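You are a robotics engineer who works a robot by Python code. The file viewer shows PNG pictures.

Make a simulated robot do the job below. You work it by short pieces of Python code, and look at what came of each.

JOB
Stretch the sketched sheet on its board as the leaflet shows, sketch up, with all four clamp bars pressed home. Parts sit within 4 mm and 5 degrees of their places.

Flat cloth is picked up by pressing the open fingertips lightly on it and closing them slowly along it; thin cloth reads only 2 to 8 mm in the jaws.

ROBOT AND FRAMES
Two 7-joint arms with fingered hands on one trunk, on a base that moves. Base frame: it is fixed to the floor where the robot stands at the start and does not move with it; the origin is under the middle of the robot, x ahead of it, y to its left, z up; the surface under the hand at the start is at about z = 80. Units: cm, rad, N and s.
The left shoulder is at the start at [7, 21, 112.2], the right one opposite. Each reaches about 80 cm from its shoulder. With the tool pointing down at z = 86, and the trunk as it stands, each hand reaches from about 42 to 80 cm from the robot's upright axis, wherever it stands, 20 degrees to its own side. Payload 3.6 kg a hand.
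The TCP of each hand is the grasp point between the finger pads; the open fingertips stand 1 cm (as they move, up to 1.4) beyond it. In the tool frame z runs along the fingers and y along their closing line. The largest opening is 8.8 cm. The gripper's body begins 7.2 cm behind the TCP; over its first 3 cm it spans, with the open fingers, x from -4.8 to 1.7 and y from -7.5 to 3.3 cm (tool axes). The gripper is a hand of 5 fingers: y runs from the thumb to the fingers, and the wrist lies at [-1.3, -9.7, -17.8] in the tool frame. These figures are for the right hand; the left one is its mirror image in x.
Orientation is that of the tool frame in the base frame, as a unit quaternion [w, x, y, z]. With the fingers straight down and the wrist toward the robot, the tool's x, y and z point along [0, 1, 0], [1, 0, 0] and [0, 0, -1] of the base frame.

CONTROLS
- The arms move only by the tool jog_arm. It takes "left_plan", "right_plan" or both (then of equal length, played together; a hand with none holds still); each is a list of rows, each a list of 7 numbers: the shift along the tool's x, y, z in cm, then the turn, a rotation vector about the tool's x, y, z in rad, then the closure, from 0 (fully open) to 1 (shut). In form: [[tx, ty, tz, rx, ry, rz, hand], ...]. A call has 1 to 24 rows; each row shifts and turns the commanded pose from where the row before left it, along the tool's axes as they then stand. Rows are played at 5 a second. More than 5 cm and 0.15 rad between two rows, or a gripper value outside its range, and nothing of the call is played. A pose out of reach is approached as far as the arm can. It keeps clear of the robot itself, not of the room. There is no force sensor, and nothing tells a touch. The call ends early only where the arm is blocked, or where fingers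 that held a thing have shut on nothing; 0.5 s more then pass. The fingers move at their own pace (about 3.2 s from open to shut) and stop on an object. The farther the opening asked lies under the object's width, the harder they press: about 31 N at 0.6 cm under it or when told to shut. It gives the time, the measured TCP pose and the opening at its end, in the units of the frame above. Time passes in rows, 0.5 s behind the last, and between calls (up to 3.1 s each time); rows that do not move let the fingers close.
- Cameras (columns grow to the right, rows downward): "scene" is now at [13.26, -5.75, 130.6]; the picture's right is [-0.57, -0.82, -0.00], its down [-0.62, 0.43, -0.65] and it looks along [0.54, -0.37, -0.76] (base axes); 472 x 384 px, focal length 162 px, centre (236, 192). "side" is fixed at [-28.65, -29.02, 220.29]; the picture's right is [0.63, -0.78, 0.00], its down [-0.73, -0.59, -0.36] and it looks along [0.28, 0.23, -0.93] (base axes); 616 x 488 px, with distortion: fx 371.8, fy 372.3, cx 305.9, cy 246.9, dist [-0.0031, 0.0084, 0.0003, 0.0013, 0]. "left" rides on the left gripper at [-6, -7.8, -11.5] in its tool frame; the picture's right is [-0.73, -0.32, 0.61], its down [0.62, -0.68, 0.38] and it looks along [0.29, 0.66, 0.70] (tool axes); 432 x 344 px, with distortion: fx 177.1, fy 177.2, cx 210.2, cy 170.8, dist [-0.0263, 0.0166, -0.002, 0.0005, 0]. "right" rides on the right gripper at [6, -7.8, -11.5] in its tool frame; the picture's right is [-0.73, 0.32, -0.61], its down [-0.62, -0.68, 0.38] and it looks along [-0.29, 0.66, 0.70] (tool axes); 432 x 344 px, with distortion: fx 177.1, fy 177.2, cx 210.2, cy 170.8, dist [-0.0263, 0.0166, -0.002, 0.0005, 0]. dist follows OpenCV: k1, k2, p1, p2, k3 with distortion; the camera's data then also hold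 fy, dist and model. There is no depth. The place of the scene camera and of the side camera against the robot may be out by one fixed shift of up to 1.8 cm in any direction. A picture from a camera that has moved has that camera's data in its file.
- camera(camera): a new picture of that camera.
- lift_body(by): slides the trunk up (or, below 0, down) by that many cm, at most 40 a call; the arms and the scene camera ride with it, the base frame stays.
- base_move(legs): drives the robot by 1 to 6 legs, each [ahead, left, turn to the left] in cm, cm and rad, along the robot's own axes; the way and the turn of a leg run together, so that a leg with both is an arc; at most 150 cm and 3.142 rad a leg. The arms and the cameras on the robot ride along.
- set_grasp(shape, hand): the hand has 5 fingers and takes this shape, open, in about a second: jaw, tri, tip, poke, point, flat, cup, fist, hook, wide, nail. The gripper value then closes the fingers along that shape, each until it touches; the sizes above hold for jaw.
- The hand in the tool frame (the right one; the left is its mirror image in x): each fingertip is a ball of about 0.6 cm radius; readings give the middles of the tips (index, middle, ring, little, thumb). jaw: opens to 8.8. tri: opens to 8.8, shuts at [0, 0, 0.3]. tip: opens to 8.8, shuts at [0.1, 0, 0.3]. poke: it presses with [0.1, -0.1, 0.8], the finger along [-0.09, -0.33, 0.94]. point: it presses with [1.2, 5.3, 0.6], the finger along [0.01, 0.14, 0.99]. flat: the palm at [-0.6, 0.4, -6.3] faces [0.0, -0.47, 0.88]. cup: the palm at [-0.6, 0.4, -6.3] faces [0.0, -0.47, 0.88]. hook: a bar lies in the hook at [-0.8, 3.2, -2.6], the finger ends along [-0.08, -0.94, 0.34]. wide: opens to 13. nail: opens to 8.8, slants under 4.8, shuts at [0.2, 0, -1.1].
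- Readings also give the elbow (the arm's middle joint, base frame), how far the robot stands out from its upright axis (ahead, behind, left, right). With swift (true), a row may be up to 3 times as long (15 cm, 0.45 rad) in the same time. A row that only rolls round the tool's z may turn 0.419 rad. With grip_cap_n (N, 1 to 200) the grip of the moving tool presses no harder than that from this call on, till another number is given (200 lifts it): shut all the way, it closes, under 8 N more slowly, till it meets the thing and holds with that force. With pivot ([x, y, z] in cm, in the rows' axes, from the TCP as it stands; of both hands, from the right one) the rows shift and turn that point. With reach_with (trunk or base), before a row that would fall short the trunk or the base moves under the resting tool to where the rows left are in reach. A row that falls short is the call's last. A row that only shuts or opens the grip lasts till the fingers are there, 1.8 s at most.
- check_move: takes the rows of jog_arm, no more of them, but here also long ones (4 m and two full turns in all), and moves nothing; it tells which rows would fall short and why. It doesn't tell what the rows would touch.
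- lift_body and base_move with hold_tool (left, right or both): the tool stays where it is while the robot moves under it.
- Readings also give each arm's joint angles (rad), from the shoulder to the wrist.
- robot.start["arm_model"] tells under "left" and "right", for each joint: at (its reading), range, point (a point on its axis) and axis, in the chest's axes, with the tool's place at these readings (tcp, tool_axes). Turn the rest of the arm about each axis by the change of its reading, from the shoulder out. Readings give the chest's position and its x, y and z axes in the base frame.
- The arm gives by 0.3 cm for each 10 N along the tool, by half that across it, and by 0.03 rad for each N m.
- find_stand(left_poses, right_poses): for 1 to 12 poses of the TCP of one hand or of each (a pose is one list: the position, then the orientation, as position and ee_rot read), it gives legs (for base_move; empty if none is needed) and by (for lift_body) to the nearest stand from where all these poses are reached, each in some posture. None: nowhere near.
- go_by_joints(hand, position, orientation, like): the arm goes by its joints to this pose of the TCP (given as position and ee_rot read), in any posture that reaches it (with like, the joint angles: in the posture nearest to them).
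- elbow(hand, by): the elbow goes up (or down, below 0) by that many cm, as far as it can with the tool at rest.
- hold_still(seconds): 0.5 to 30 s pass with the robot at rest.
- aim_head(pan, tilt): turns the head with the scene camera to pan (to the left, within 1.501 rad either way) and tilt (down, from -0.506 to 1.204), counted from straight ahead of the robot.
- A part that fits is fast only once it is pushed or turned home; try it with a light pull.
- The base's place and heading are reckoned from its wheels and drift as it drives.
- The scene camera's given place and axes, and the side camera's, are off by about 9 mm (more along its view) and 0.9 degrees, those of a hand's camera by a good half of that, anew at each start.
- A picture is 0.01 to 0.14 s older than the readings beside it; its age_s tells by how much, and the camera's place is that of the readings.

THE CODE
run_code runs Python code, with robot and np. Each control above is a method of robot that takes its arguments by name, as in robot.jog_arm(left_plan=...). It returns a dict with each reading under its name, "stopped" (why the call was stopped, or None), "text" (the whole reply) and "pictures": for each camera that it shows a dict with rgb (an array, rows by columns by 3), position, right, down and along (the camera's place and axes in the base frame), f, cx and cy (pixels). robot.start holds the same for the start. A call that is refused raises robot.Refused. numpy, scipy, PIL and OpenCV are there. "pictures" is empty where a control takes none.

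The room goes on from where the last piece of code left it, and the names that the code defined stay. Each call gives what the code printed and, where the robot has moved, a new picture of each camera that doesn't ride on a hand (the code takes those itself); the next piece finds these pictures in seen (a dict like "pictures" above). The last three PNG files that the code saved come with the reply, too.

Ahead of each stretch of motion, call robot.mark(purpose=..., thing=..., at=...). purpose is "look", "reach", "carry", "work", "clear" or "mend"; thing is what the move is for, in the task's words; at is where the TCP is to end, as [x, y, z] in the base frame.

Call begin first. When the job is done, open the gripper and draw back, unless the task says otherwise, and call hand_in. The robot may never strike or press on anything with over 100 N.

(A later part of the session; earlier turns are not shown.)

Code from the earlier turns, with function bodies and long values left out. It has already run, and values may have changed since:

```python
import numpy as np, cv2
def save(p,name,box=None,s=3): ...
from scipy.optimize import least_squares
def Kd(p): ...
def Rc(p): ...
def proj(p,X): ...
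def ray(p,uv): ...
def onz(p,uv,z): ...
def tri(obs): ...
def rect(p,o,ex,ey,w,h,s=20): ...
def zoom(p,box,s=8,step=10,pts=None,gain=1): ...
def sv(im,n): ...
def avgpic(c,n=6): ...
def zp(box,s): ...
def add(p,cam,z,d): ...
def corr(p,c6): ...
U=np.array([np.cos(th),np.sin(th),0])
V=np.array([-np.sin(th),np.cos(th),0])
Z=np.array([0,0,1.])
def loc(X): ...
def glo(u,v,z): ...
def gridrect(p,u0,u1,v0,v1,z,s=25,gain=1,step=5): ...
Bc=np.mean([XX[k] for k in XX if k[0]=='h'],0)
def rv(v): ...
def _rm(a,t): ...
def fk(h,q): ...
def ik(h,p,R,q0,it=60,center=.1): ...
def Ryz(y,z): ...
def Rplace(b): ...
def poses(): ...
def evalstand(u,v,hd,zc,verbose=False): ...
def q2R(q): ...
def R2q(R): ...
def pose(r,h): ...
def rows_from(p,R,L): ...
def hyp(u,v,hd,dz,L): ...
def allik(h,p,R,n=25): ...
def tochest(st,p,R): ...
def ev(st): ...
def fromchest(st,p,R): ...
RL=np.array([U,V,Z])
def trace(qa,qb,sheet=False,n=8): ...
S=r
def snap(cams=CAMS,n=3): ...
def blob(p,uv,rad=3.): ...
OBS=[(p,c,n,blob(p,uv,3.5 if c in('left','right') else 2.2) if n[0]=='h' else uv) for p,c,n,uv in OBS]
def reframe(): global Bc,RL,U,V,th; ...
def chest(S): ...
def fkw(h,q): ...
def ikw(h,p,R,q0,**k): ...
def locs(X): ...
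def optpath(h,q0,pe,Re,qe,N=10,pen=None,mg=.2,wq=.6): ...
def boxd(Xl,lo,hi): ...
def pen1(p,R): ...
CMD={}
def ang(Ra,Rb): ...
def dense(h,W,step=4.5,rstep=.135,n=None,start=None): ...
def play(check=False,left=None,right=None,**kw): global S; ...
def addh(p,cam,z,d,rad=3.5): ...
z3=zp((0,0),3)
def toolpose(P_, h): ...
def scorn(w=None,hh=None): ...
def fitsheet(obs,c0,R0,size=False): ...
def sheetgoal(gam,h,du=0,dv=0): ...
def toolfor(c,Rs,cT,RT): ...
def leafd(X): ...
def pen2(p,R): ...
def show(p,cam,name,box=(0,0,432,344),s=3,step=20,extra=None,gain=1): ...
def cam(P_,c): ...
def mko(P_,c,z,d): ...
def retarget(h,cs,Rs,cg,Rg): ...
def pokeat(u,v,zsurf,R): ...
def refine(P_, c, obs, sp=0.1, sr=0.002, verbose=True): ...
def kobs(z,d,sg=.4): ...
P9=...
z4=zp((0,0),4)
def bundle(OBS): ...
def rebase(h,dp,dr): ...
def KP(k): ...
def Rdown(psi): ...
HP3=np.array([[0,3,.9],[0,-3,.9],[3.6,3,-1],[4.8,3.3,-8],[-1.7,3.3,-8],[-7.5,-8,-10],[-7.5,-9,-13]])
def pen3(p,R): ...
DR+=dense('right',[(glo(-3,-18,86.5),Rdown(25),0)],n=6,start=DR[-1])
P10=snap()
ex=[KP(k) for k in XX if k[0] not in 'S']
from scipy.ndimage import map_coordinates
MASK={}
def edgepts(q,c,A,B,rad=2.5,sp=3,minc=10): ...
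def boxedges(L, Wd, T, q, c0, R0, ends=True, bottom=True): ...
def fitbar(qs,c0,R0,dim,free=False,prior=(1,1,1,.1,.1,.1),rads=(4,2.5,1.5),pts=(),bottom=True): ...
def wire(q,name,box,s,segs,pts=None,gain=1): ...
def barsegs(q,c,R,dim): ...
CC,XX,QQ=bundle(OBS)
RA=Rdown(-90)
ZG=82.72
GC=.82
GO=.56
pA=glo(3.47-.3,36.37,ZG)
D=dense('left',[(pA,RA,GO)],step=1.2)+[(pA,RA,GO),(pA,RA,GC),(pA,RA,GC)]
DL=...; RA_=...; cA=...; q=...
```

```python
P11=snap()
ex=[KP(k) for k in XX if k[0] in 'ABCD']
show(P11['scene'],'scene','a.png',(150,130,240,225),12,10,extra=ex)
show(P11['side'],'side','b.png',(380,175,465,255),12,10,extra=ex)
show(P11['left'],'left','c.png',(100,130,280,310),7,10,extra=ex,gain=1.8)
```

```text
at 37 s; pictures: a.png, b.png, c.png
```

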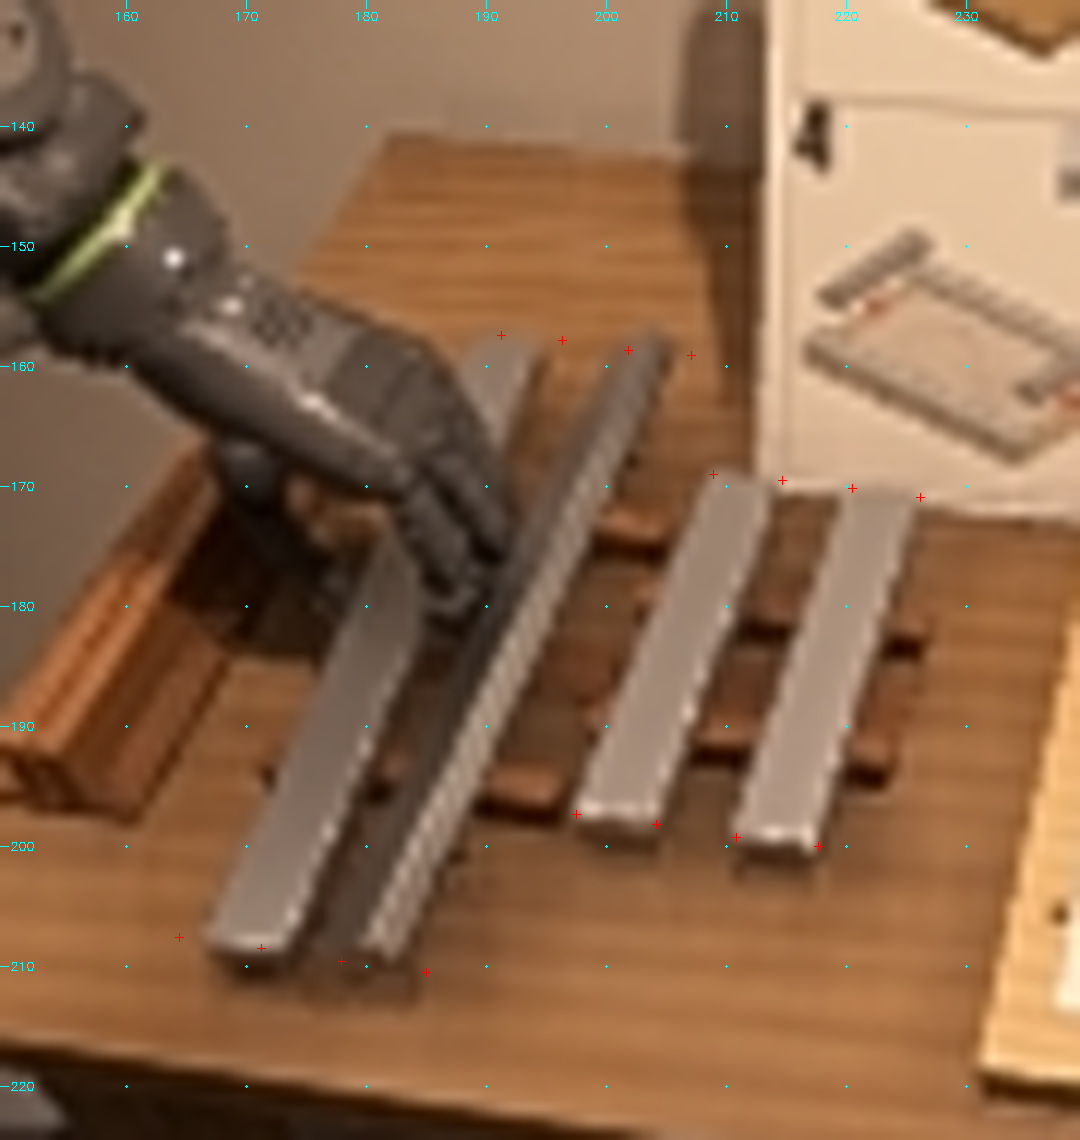

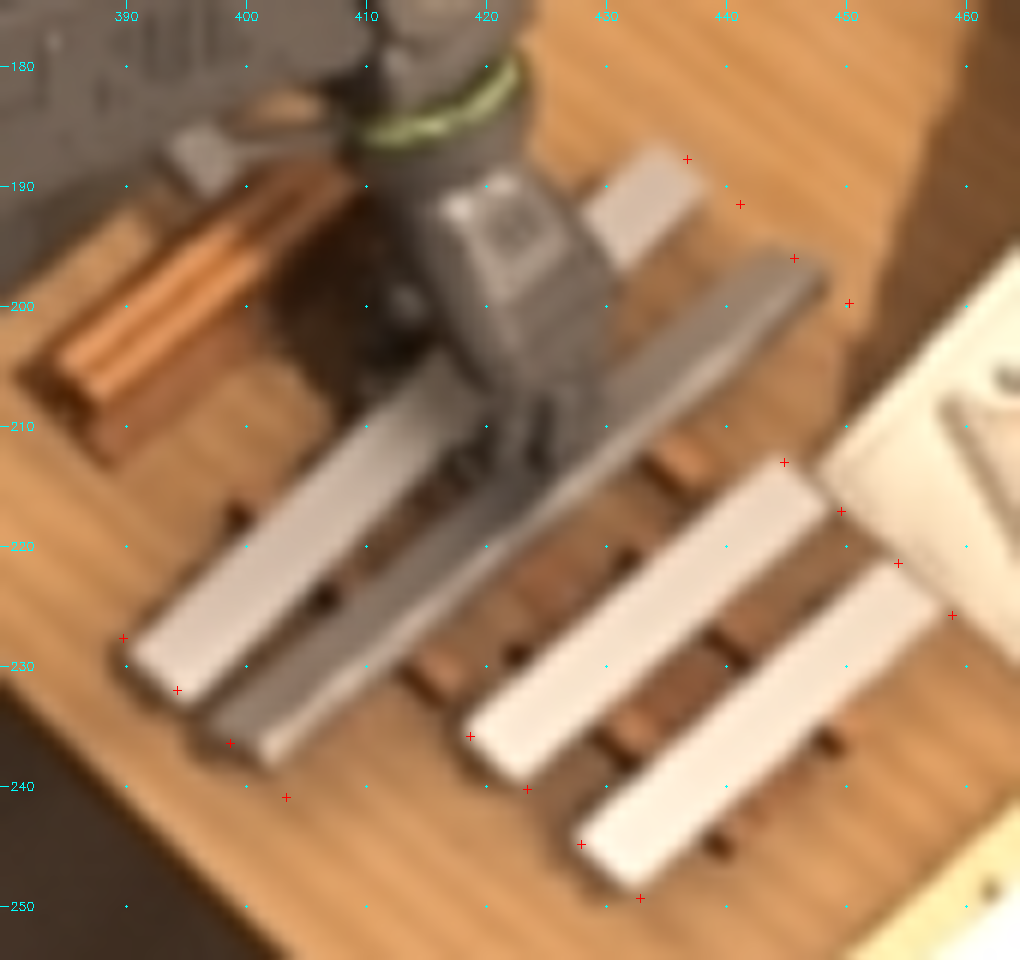

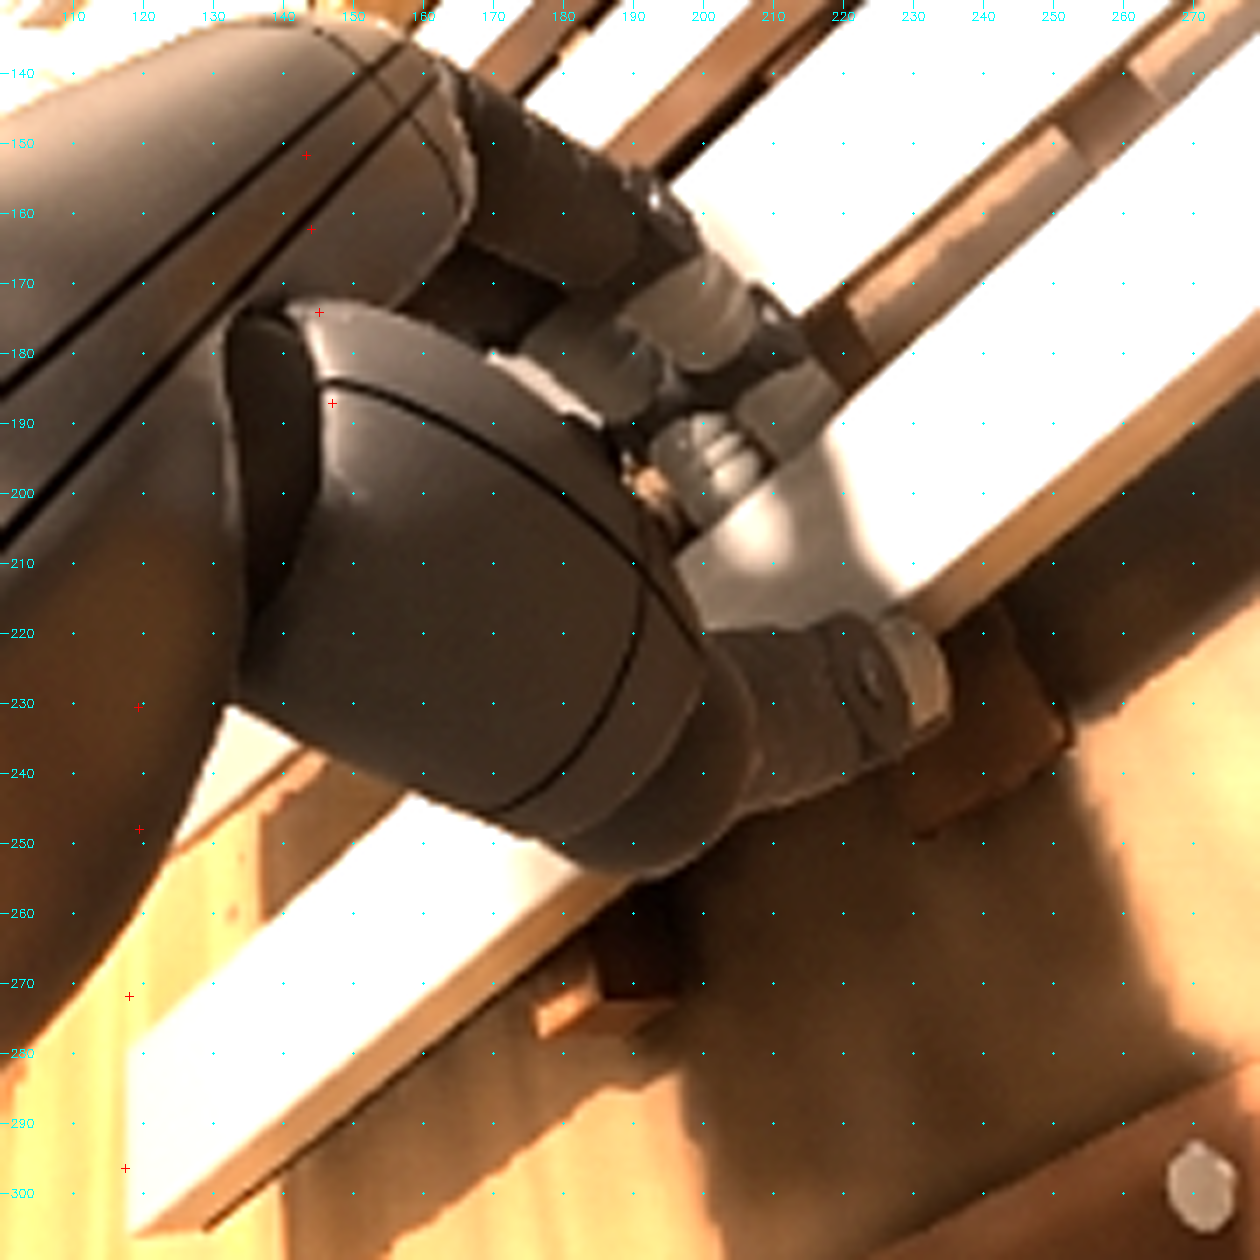

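```python
def fitpts(obs,c0,R0,prior=(2,2,2,1,.2,.2)):
    def res(x):
        R=rv(RL.T@x[3:6])@R0;cc=c0+RL.T@x[:3];return np.concatenate([(proj(q,cc+R@np.array(X))-uv)/.5 for q,X,uv in obs]+[x/np.array(prior)])
    s=least_squares(res,np.zeros(6));x=s.x;R=rv(RL.T@x[3:6])@R0;cc=c0+RL.T@x[:3]
    print('res',(s.fun[:-6]*.5).round(1));print('top centre',loc(cc),'axis',RL@R[:,0],'up',RL@R[:,2]);return cc,R
def po(P_,c,z,L): q=cam(P_,c);return [(q,np.array(X,float),np.array(z(*uv))) for X,uv in L]
za=zp((130,30),4);zb=zp((150,130),12);zc=zp((380,175),12);zd=zp((100,130),7)
refine(P11,'left',kobs(za,dict(Dnr=(339,181),Dnl=(368,208),Cnr=(397,233),Cnl=(438,273),hLn=(305,122),hLf=(143,303),hFl=(80,333),hNl=(348,22))))
h=13.9;w=1.25
ob=po(P11,'left',za,[((-h,-w,0),(747,57)),((-h,w,0),(843,150))])+po(P11,'scene',zb,[((-h,-w,0),(362,945)),((-h,-w,-1.2),(395,957)),((h,-w,0),(648,328))])+po(P11,'side',zc,[((-h,w,0),(200,730)),((-h,-w,0),(258,748)),((-h,-w,-1.2),(272,770)),((h,w,0),(765,250)),((h,-w,0),(822,265))])
cB,RB=fitpts(ob,glo(3.5,32.5,83.3),RL.T@rv([-.8,0,0]))
print('roll',np.degrees(np.arccos(RB[2,2])),[loc(cB+RB@np.array([0,y,z])).round(2) for y in(w,-w) for z in(0,-1.2)])
ob=po(P11,'left',za,[((-h,-w,0),(885,161)),((-h,w,0),(1046,202)),((-h,w,-1.2),(1043,260))])+po(P11,'left',zd,[((h,w,0),(132,1238)),((h,-w,0),(128,1052))])+po(P11,'scene',zb,[((-h,w,0),(205,940)),((-h,-w,0),(288,950))])
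cA,RA_=fitpts(ob,glo(3.5,36.4,82.87),RL.T,(2,2,.1,.05,.01,.2))
p,R=toolpose(P11,'left');print([loc(p+R@np.array(t)).round(2) for t in S['left_fingertips']])
```

```text
left pose fix [ 0.066  0.025 -0.071 -0.001  0.001  0.   ] res [ 0.6 -0.3  0.6 -2.   1.   2.6 -0.5 -0.2 -1.  -0.  -0.   0.2 -0.6 -0.1 -0.3 -0.3]
res [-0.1 -0.4  0.5  0.5  0.3 -0.7  0.4  0.2  0.1  0.5  0.9 -0.2  0.7  0.1  0.3  0.5  0.  -0.3  0.2 -0.3]
top centre [ 3.527 32.631 83.152] axis [ 1.     0.01  -0.025] up [0.013 0.627 0.779]
roll 38.86006136417492 [array([ 3.5 , 33.6 , 82.37]), array([ 3.48, 32.85, 81.43]), array([ 3.56, 31.66, 83.94]), array([ 3.54, 30.91, 83.  ])]
res [ 0.4  0.2  0.3 -0.1 -0.7 -0.1 -0.3  0.1  0.4 -0.1 -0.5  0.2 -0.4 -0. ]
top centre [ 3.465 36.521 82.871] axis [ 0.998  0.061 -0.005] up [ 0.005 -0.011  1.   ]
[array([ 2.68, 34.79, 82.47]), array([ 4.16, 34.87, 82.56]), array([ 5.41, 34.91, 82.84]), array([ 6.76, 35.34, 83.87]), array([ 3.1 , 38.17, 82.65])]
at 37 s; pictures: none, as the robot has not moved
```

```python
D=dense('left',[(pA+Z*2,RA,GC)],step=.45);D+=dense('left',[(pA+Z*4.5,RA,GC)],step=1.3,start=D[-1])
if play(True,left=D):
    robot.mark(purpose='carry',thing='long clamp bar',at=[float(x) for x in glo(9.08,-.3,84.5)])
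    play(left=D);P12=snap()
    p,R=toolpose(P12,'left')
    show(P12['scene'],'scene','a.png',(150,130,240,225),12,10,extra=ex)
    q=cam(P12,'left');wire(q,'b.png',(100,30,432,320),4,barsegs(q,cA+Z*4.5,RA_,DL),pts=ex)
```

```text
7 rows: every row is in reach
7 rows; t 39.4 stopped: None chest z 112.06 []
left at [ 3.11 36.53 87.27] err [-0.06  0.16  0.05] rot err [0.    0.    0.003] w 1.8 q [1.408, 0.962, -1.532, 1.133, 2.173, -1.335, -1.47] 
  tips [[-0.53, 1.48, 0.31], [1.01, 1.52, 0.26], [2.23, 1.51, 0.01], [3.6, 0.98, -0.98], [0.11, -1.78, 0.25]]
at 39 s; pictures: scene, side, a.png, b.png
```

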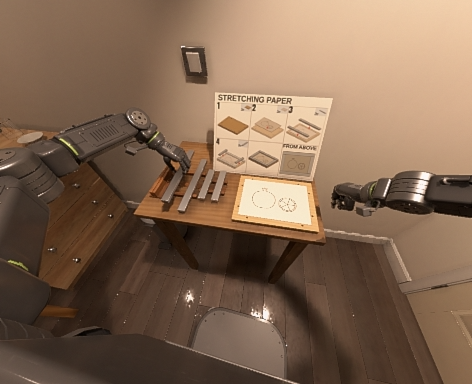

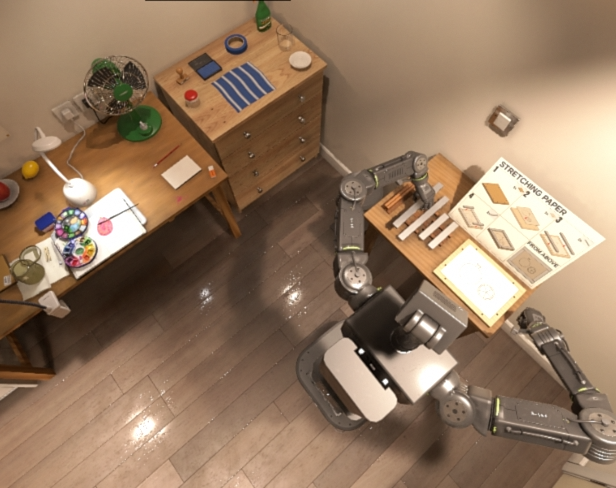

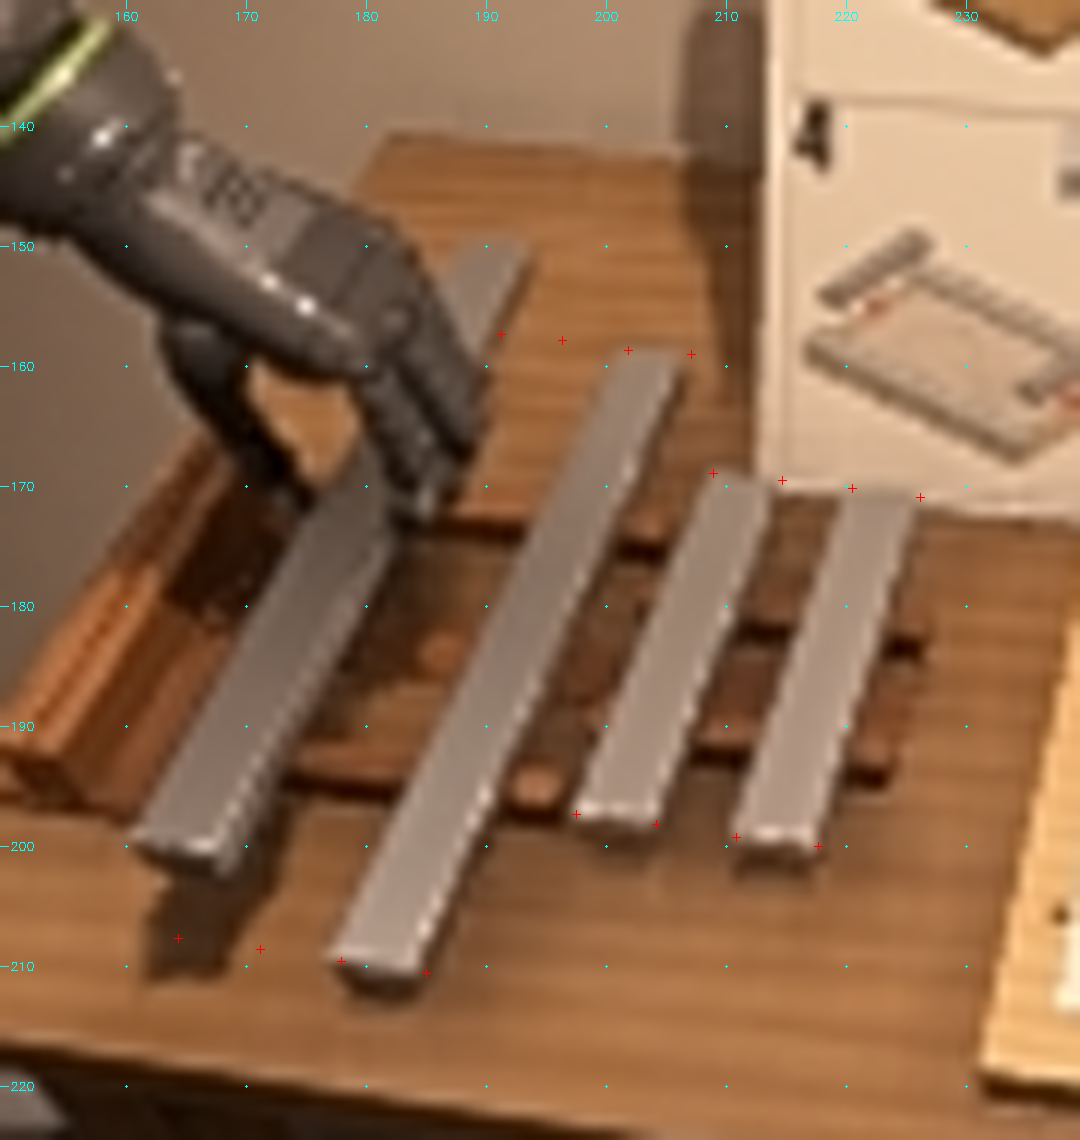

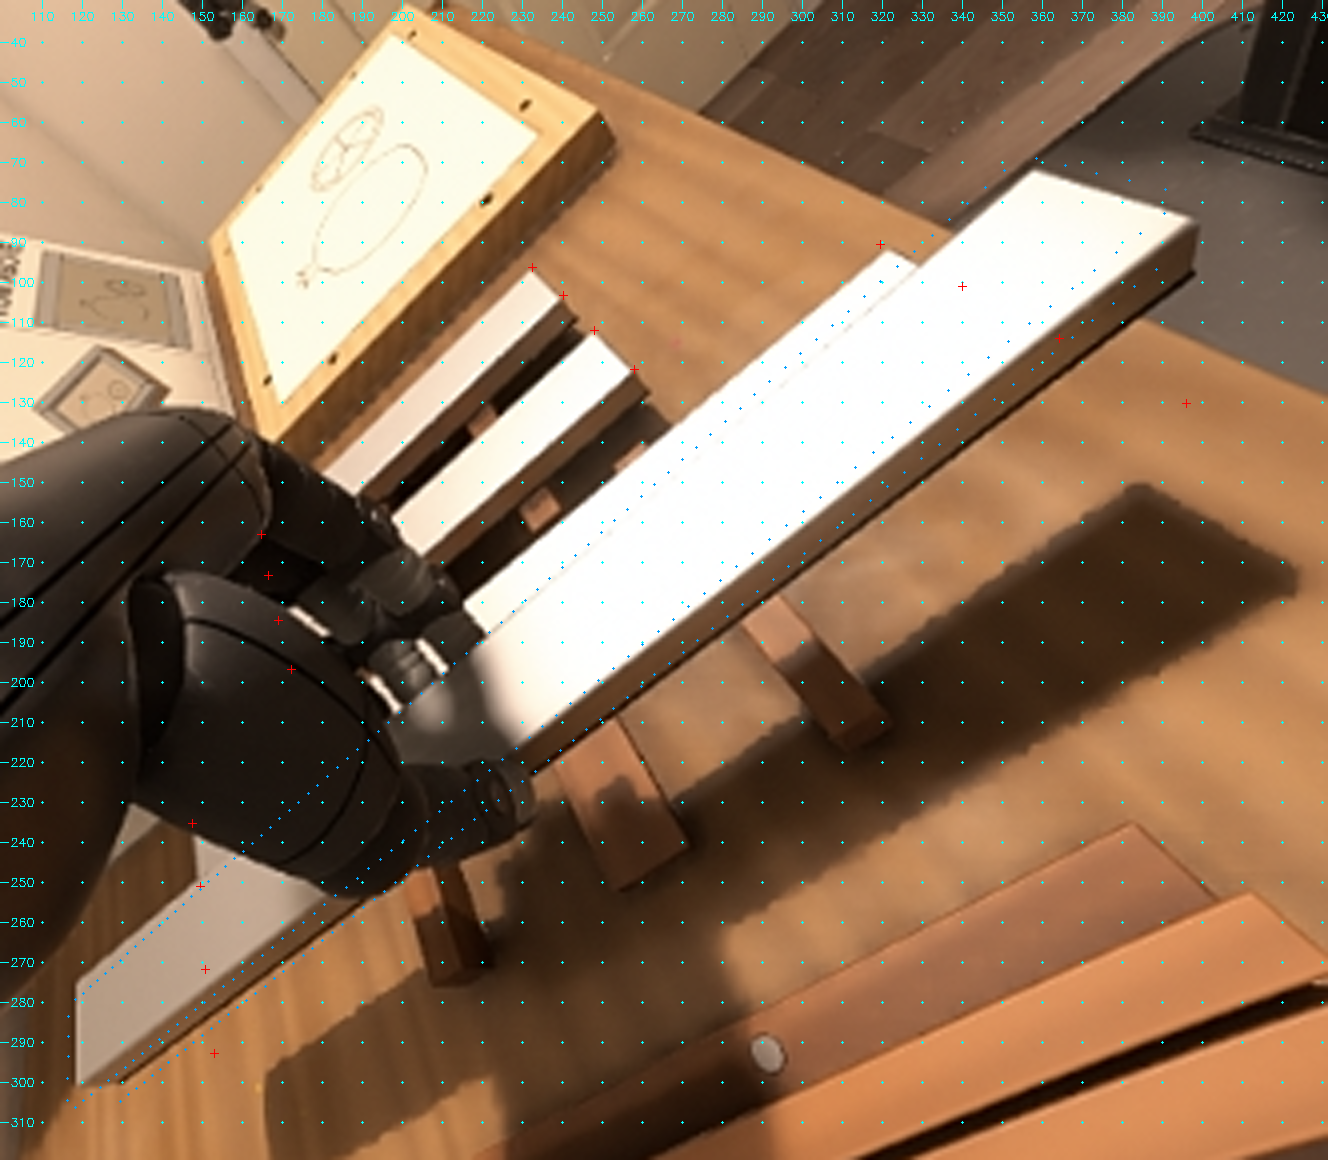

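```python
za=zp((100,30),4)
refine(P12,'left',kobs(za,dict(Dnr=(532,269),Dnl=(562,296),Cnr=(595,333),Cnl=(636,371),hLn=(486,200),hLf=(333,359),hFl=(267,380),hNl=(525,104))))
ob=po(P12,'left',za,[((-h,-w,0),(1034,169)),((-h,w,0),(1198,221)),((-h,w,-1.2),(1194,274)),((h,w,0),(77,1085)),((h,-w,0),(76,984))])+po(P12,'scene',zb,[((-h,w,0),(131,837)),((-h,-w,0),(217,848))])
cA,RA_=fitpts(ob,glo(3.5,36.4,87.3),RL.T,(2,2,1,.1,.1,.2))
cA,RA_=fitbar([(c,cam(P12,c)) for c in('left','scene')],cA,RA_,DL,rads=(2,1.5))
rebase('left',(-.02,.08,.06),(0,0,.002))
p,R,_=CMD['left'];bT,bR=R.T@(cA-p),R.T@RA_;print(bT,bR)
ZS=Bc[2]+.08+1.22   # top of a seated bar
def Rbar(psi): return RL.T@rv([0,0,np.radians(psi)])
def barpose(u,v,z,psi,g=None): return toolfor(glo(u,v,z),Rbar(psi),bT,bR)+(GC if g is None else g,)
W=[barpose(3.3,24,87.8,32),barpose(4.2,11,87.6,65),barpose(7.6,2.5,86.9,85),barpose(9.08,0,ZS+2.3,90)]
D=dense('left',W,rstep=.115)
BP=np.array([[x,y,z] for x in(-13.9,-7,0,7,13.9) for y in(-1.25,1.25) for z in(-1.2,)])
def clear(D,BP=BP):
    print([round(float(leafd(locs(np.vstack([p+(bT+BP@bR.T)@R.T,p+HP3@R.T]))).min()),1) for p,R,g in D])
clear(D);play(True,left=D)
```

```text
left pose fix [-0.007 -0.032 -0.009 -0.     0.    -0.   ] res [ 0.4 -0.2  1.   0.5  0.  -0.4 -0.9  0.1  0.3 -0.5 -0.1 -0.1 -0.4  0.3 -0.4  0.2]
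res [-0.1 -0.1  0.7 -0.6 -0.7  0.8 -0.3  0.4  0.5 -0.4 -0.1  0.   0.1  0. ]
top centre [ 3.703 36.404 87.241] axis [ 1.     0.021 -0.021] up [ 0.021 -0.013  1.   ]
edges [('l', 0, 12, -0.5), ('l', 1, 11, -0.01), ('l', 2, 28, -0.08), ('l', 3, 6, 0.49), ('l', 4, 29, 0.13), ('s', 0, 12, 0.13), ('s', 1, 3, 1.02), ('s', 2, 11, -0.03), ('s', 3, 17, 0.07), ('s', 4, 2, -0.6)]
top centre [ 3.805 36.494 87.314] axis [ 0.999  0.022 -0.024] up [ 0.026 -0.067  0.997] dim [27.8   2.53  1.22] sd [0.038 0.012 0.02  0.007 0.003 0.002]
[ 0.655 -0.043 -0.034] [[ 0.999 -0.019  0.026]
 [-0.02  -0.998  0.068]
 [ 0.024 -0.068 -0.997]]
[6.8, 4.9, 5.2, 4.4, 3.3, 2.1, 1.9, 2.7, 3.5, 4.3, 4.9, 5.1, 5.0, 2.8]
14 rows: every row is in reach
at 39 s; pictures: scene, side
```

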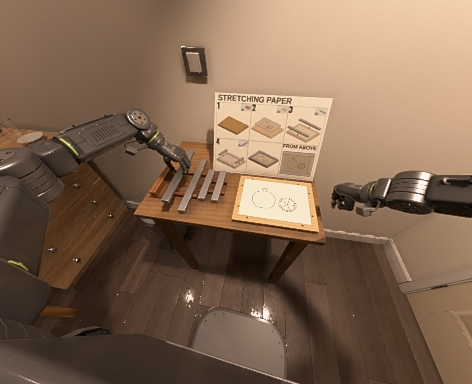

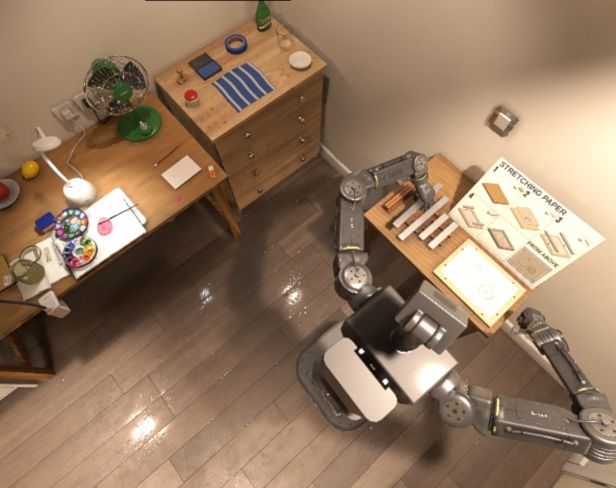

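```python
cA,RA_=fitpts(ob,glo(3.5,36.4,87.3),RL.T,(2,2,1,.1,.1,.2));RA_=rv(U*.015)@RA_
bT,bR=R.T@(cA-p),R.T@RA_
W=[barpose(2.0,24,87.8,32),barpose(3.2,11,87.6,65),barpose(7.4,2.5,86.9,85),barpose(9.08,0,ZS+2.3,90)]
D=dense('left',W,rstep=.115);D=D[:-1]+dense('left',[D[-1]],n=2,start=D[-2]);clear(D)
if play(True,left=D):
    robot.mark(purpose='carry',thing='long clamp bar',at=[float(x) for x in barpose(9.08,0,ZS,90)[0]])
    play(left=D);P13=snap()
    c0,R0=glo(9.08,0,ZS+2.3),Rbar(90)
    def pins(c,R,a): return [c+R@np.array([s*a,0,z]) for s in(-1,1) for z in(-1.22,-2.4)]
    exb=[KP(k) for k in XX if k[0] in 'hP']
    q=cam(P13,'left');wire(q,'a.png',(100,30,432,320),4,barsegs(q,c0,R0,DL),pts=exb)
    q=cam(P13,'right');wire(q,'b.png',(110,0,270,160),8,barsegs(q,c0,R0,DL),pts=exb+pins(c0,R0,9))
    q=cam(P13,'scene');wire(q,'c.png',(220,150,330,240),10,barsegs(q,c0,R0,DL),pts=exb)
```

```text
res [-0.1 -0.1  0.7 -0.6 -0.7  0.8 -0.3  0.4  0.5 -0.4 -0.1  0.   0.1  0. ]
top centre [ 3.703 36.404 87.241] axis [ 1.     0.021 -0.021] up [ 0.021 -0.013  1.   ]
[6.6, 5.6, 5.4, 4.4, 3.3, 2.3, 3.0, 3.7, 4.4, 5.2, 5.6, 5.6, 5.2, 4.1, 2.9]
15 rows: every row is in reach
15 rows; t 43.2 stopped: None chest z 112.2 []
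left at [ 9.07 -0.68 85.57] err [ 0.05 -0.13 -0.16] rot err [ 0.001  0.    -0.003] w 1.82 q [1.442, 0.112, -1.672, 1.232, 0.819, -1.213, 1.33] 
  tips [[-0.52, 1.52, 0.4], [0.86, 1.49, 0.35], [2.23, 1.51, 0.01], [3.6, 0.98, -0.98], [0.0, -1.81, 0.32]]
at 43 s; pictures: scene, side, a.png, b.png, c.png
```

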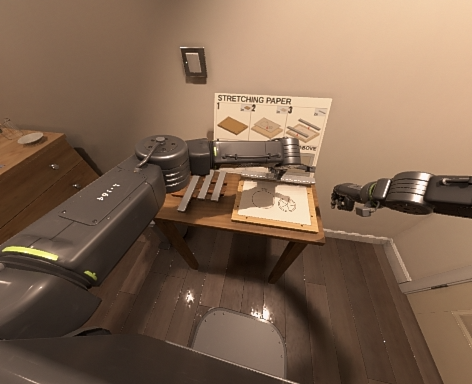

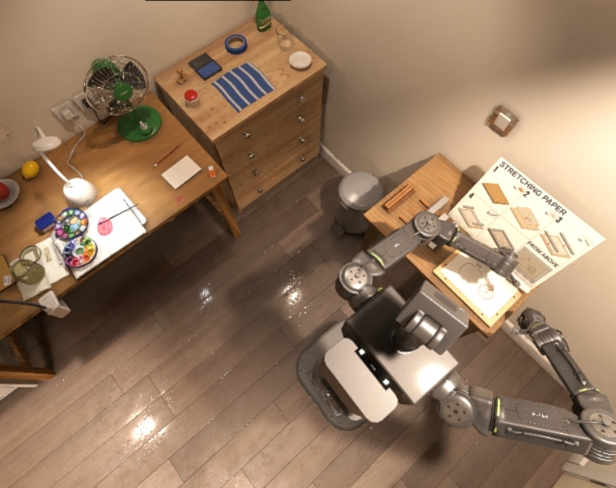

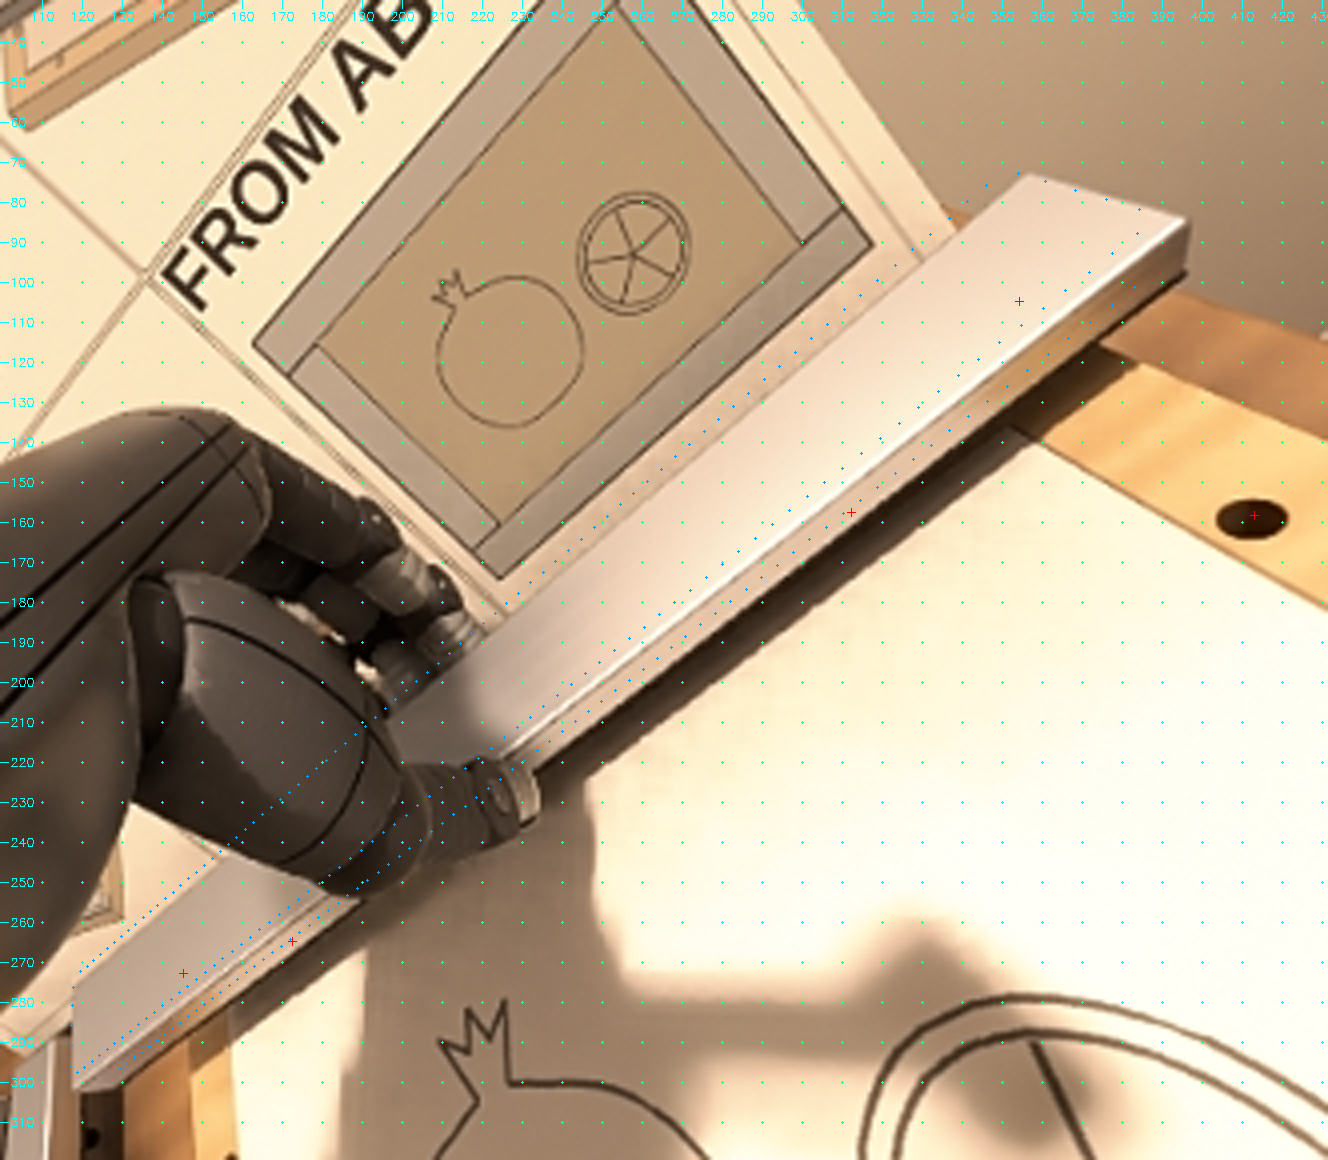

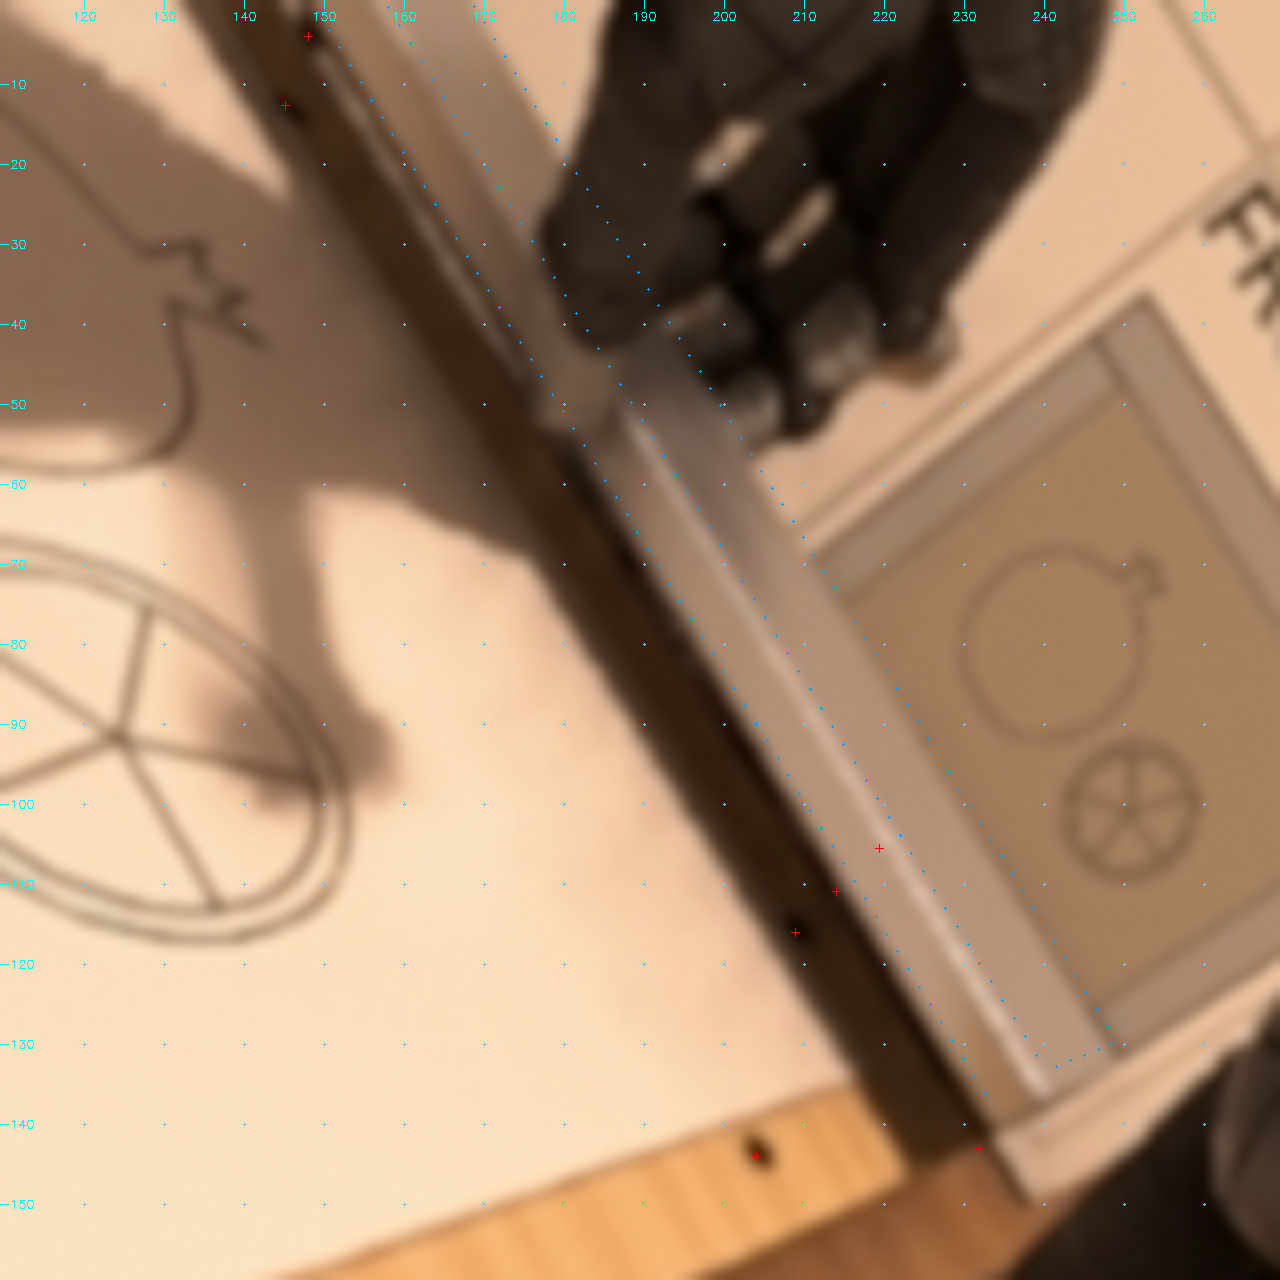

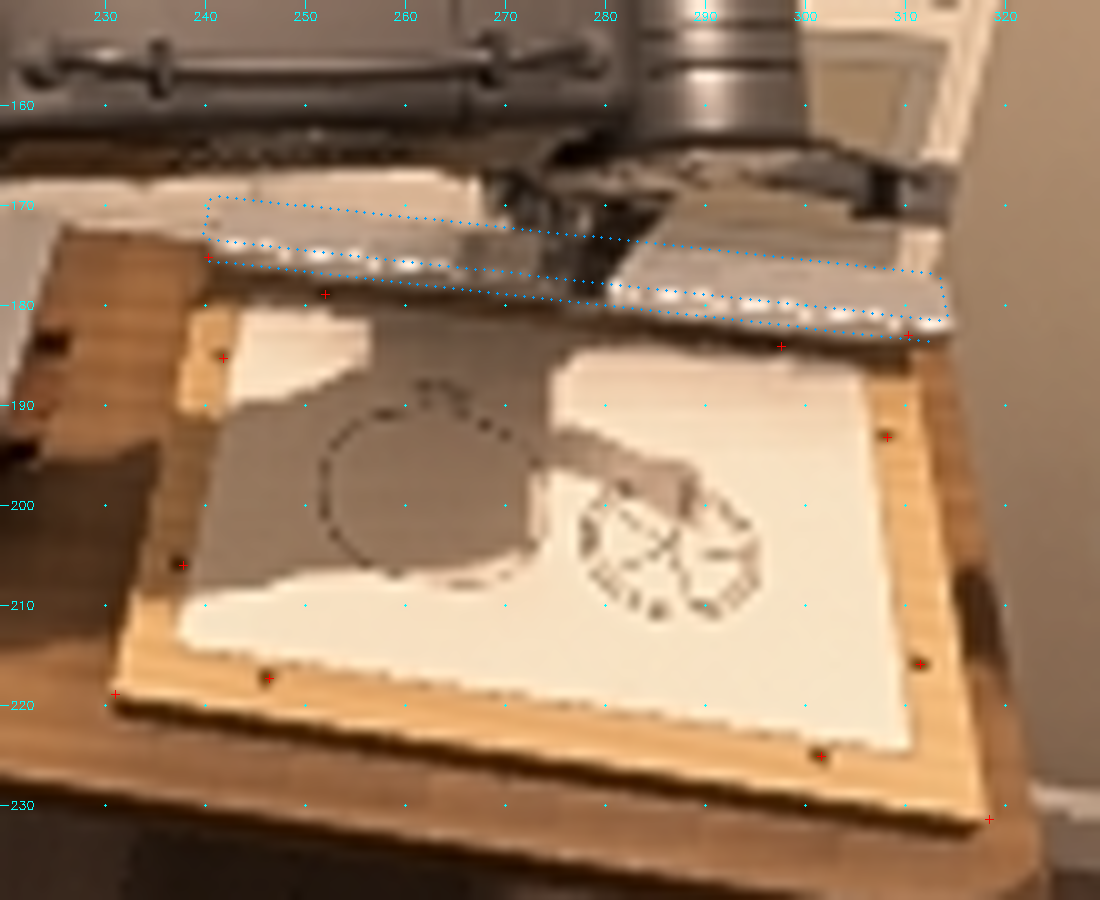

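```python
from scipy.ndimage import gaussian_filter
ZSH=Bc[2]+.09
def ridges(q,box,s=20,sig=2.5,thr=.35):
    u0,u1,v0,v1=box;g=rect(q,glo(u1,v1,ZSH),-V,-U,v1-v0,u1-u0,s).astype(float).mean(2);g=np.log(g+5)
    d=lambda a,b:gaussian_filter(g,sig,order=(a,b));gx,gy,xx,yy,xy=d(0,1),d(1,0),d(0,2),d(2,0),d(1,1)
    l=(xx+yy)/2+np.hypot((xx-yy)/2,xy);l2=xx+yy-l;a=.5*np.arctan2(2*xy,xx-yy);nx,ny=np.cos(a),np.sin(a);t=-(gx*nx+gy*ny)/(l+1e-9)
    ok=(l>.003)&(np.abs(t)<.5)&(np.abs(l2)<.2*l);out=[]
    for y,x in zip(*np.nonzero(ok)):
        u=u1-(y+t[y,x]*ny[y,x])/s;v=v1-(x+t[y,x]*nx[y,x])/s
        if all(np.hypot(u-o[0],v-o[1])>.3 for o in out):out.append((u,v,-ny[y,x],-nx[y,x]))
    return np.array(out)
r1=ridges(cam(P9,'left'),(-5,5.6,-1,8.6));r2=ridges(cam(P10,'right'),(-5.2,2.2,-8.3,-1.1),sig=2)
e=np.hypot((r1[:,0]+.4)/4.05,(r1[:,1]-3.8)/4.2);r1=r1[((np.abs(e-1)<.08)&~((r1[:,1]>7.3)&(r1[:,0]<-.5)))|((r1[:,0]>3.4)&(np.abs(r1[:,1]-3.8)<1.2))]
r2=r2[np.hypot(r2[:,0]+1.5,r2[:,1]+4.6)<3.25]
SK=np.vstack([r1,r2]);SKX=np.array([glo(u,v,ZSH) for u,v,a,b in SK]);SKT=np.array([U*b-V*a for u,v,a,b in SK]);print(len(r1),len(r2))
def skobs(q,c,rad):
    g=np.log(q['rgb'].astype(float).mean(2)+5);H,Wd=g.shape;out=[];ss=np.arange(-rad-2,rad+2.01,.25)
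    for X,T in zip(SKX,SKT):
        uv=proj(q,X)
        if not(6<uv[0]<Wd-7 and 6<uv[1]<H-7) or (c in MASK and MASK[c][int(uv[1]),int(uv[0])]):continue
        d=proj(q,X+T*.01)-uv;d/=np.linalg.norm(d);nn=np.array([-d[1],d[0]]);G=uv+ss[:,None,None]*nn+np.array([-1,0,1])[None,:,None]*d
        pr=gaussian_filter(map_coordinates(g,[G[...,1],G[...,0]],order=1).mean(1),2.5)
        sc=np.minimum(pr[:-16],pr[16:])-pr[8:-8];i=sc.argmax()
        if sc[i]<.04 or i in(0,len(sc)-1):continue
        j=i+8-2+pr[i+6:i+11].argmin();a,b,c_=pr[j-1:j+2];out.append((X,uv+nn*(ss[j]+.25*np.clip(.5*(a-c_)/(a-2*b+c_+1e-9),-1,1)),nn))
    return [np.array(k) for k in zip(*out)] if len(out)>3 else None
def refine2(P_,c,obs=(),sp=.1,sr=.002,rads=(2.5,1.5,1.2)):
    x=np.zeros(6)
    for it,rad in enumerate((None,)+tuple(rads)):
        M=skobs(corr(P_[c],CC[c]+x),c,rad) if rad else None
        def res(x):
            q=corr(P_[c],CC[c]+x);e=((proj(q,M[0])-M[1])*M[2]).sum(1)/.6 if M else np.zeros(0)
            return np.concatenate([(proj(q,X)-uv)/sg for X,uv,sg in obs]+[.7*np.sign(e)*np.sqrt(np.log1p(e*e)),x/np.array([sp]*3+[sr]*3)])
        s=least_squares(res,x,x_scale=[1,1,1,.02,.02,.02]);x=s.x
    q=corr(P_[c],CC[c]+x);QQ[id(P_[c])]=q
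    print(c,'fix',x,'pts',(s.fun[:2*len(obs)]).round(1),'sketch',(len(M[0]),np.median(np.abs(((proj(q,M[0])-M[1])*M[2]).sum(1))).round(2)) if M else None);return q
def holeobs(P_,c,names,sg=.3):
    q=corr(P_[c],CC[c]);out=[]
    for k in names:
        X=KP(k);r_=max(np.linalg.norm(proj(q,X+.33*(U*np.cos(a)+V*np.sin(a)))-proj(q,X)) for a in np.arange(0,3.2,.4))
        out.append((X,blob(P_[c],proj(q,X),r_+(2 if c in MASK else 1.2)),sg))
    return out
refine2(P13,'left',holeobs(P13,'left',['hRf']))
refine2(P13,'right',holeobs(P13,'right',['hRf','hRn','hNr']))
refine(P13,'scene',holeobs(P13,'scene',['hRf','hRn','hNr','hNl','hLf']))
zr=zp((110,0),8)
ob=po(P13,'left',za,[((-h,-w,0),(1028,172)),((-h,w,0),(1190,219)),((-h,w,-1.2),(1186,275)),((h,w,0),(73,1089)),((h,-w,0),(72,987))])+po(P13,'right',zr,[((-h,w,0),(1044,1099)),((-h,-w,0),(1130,1056)),((-h,w,-1.2),(990,1143))])
cA,RA_=fitpts(ob,c0,R0,(2,2,1,.1,.1,.2))
cA,RA_=fitbar([(c,cam(P13,c)) for c in('left','right','scene')],cA,RA_,DL,rads=(2,1.5),pts=ob)
print([loc(x) for x in pins(cA,RA_,9)])
q=cam(P13,'left');wire(q,'a.png',(100,30,432,344),4,barsegs(q,cA,RA_,DL),pts=exb+list(SKX))
q=cam(P13,'right');wire(q,'b.png',(80,0,270,160),7,barsegs(q,cA,RA_,DL),pts=exb+pins(cA,RA_,9)+list(SKX[::2]))
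show(q,None,'c.png',(130,0,240,140),8,10,extra=[],gain=4)
```

```text
74 125
left fix [-0.003 -0.046 -0.029 -0.    -0.     0.001] pts [-0.1 -0.6] sketch (66, np.float64(0.14))
right fix [-0.009  0.095 -0.094 -0.001  0.001  0.   ] pts [ 0.2  1.  -0.6  0.3  0.5  0.2] sketch (154, np.float64(0.11))
scene pose fix [ 0.026  0.019  0.009  0.001 -0.001 -0.   ] res [ 0.   0.1  0.2  0.1 -0.3 -0.2  0.1 -0.1  0.3  0.5]
res [ 0.2 -0.6  0.6 -0.4 -1.   0.1 -0.2  0.4  0.4 -0.4 -0.1 -0.2 -1.8  0.9  0.1 -1.1]
top centre [ 8.845 -0.35  85.644] axis [-0.009  1.     0.015] up [-0.024 -0.015  1.   ]
edges [('l', 0, 24, 0.4), ('l', 1, 10, -0.62), ('l', 2, 29, -0.01), ('l', 3, 6, -0.03), ('l', 4, 29, 0.01), ('r', 0, 23, -0.07), ('r', 1, 1, 1.07), ('r', 2, 23, 0.12), ('r', 4, 31, -0.26), ('s', 0, 21, -0.25), ('s', 1, 3, 0.11), ('s', 2, 15, 0.47), ('s', 3, 3, 0.03), ('s', 4, 19, -0.08)]
top centre [ 8.84  -0.341 85.65 ] axis [-0.01   1.     0.016] up [-0.024 -0.016  1.   ] dim [27.8   2.53  1.22] sd [0.006 0.013 0.008 0.001 0.004 0.001]
[array([ 8.956, -9.32 , 84.288]), array([ 8.985, -9.302, 83.109]), array([ 8.783,  8.676, 84.572]), array([ 8.811,  8.695, 83.392])]
at 43 s; pictures: a.png, b.png, c.png
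```

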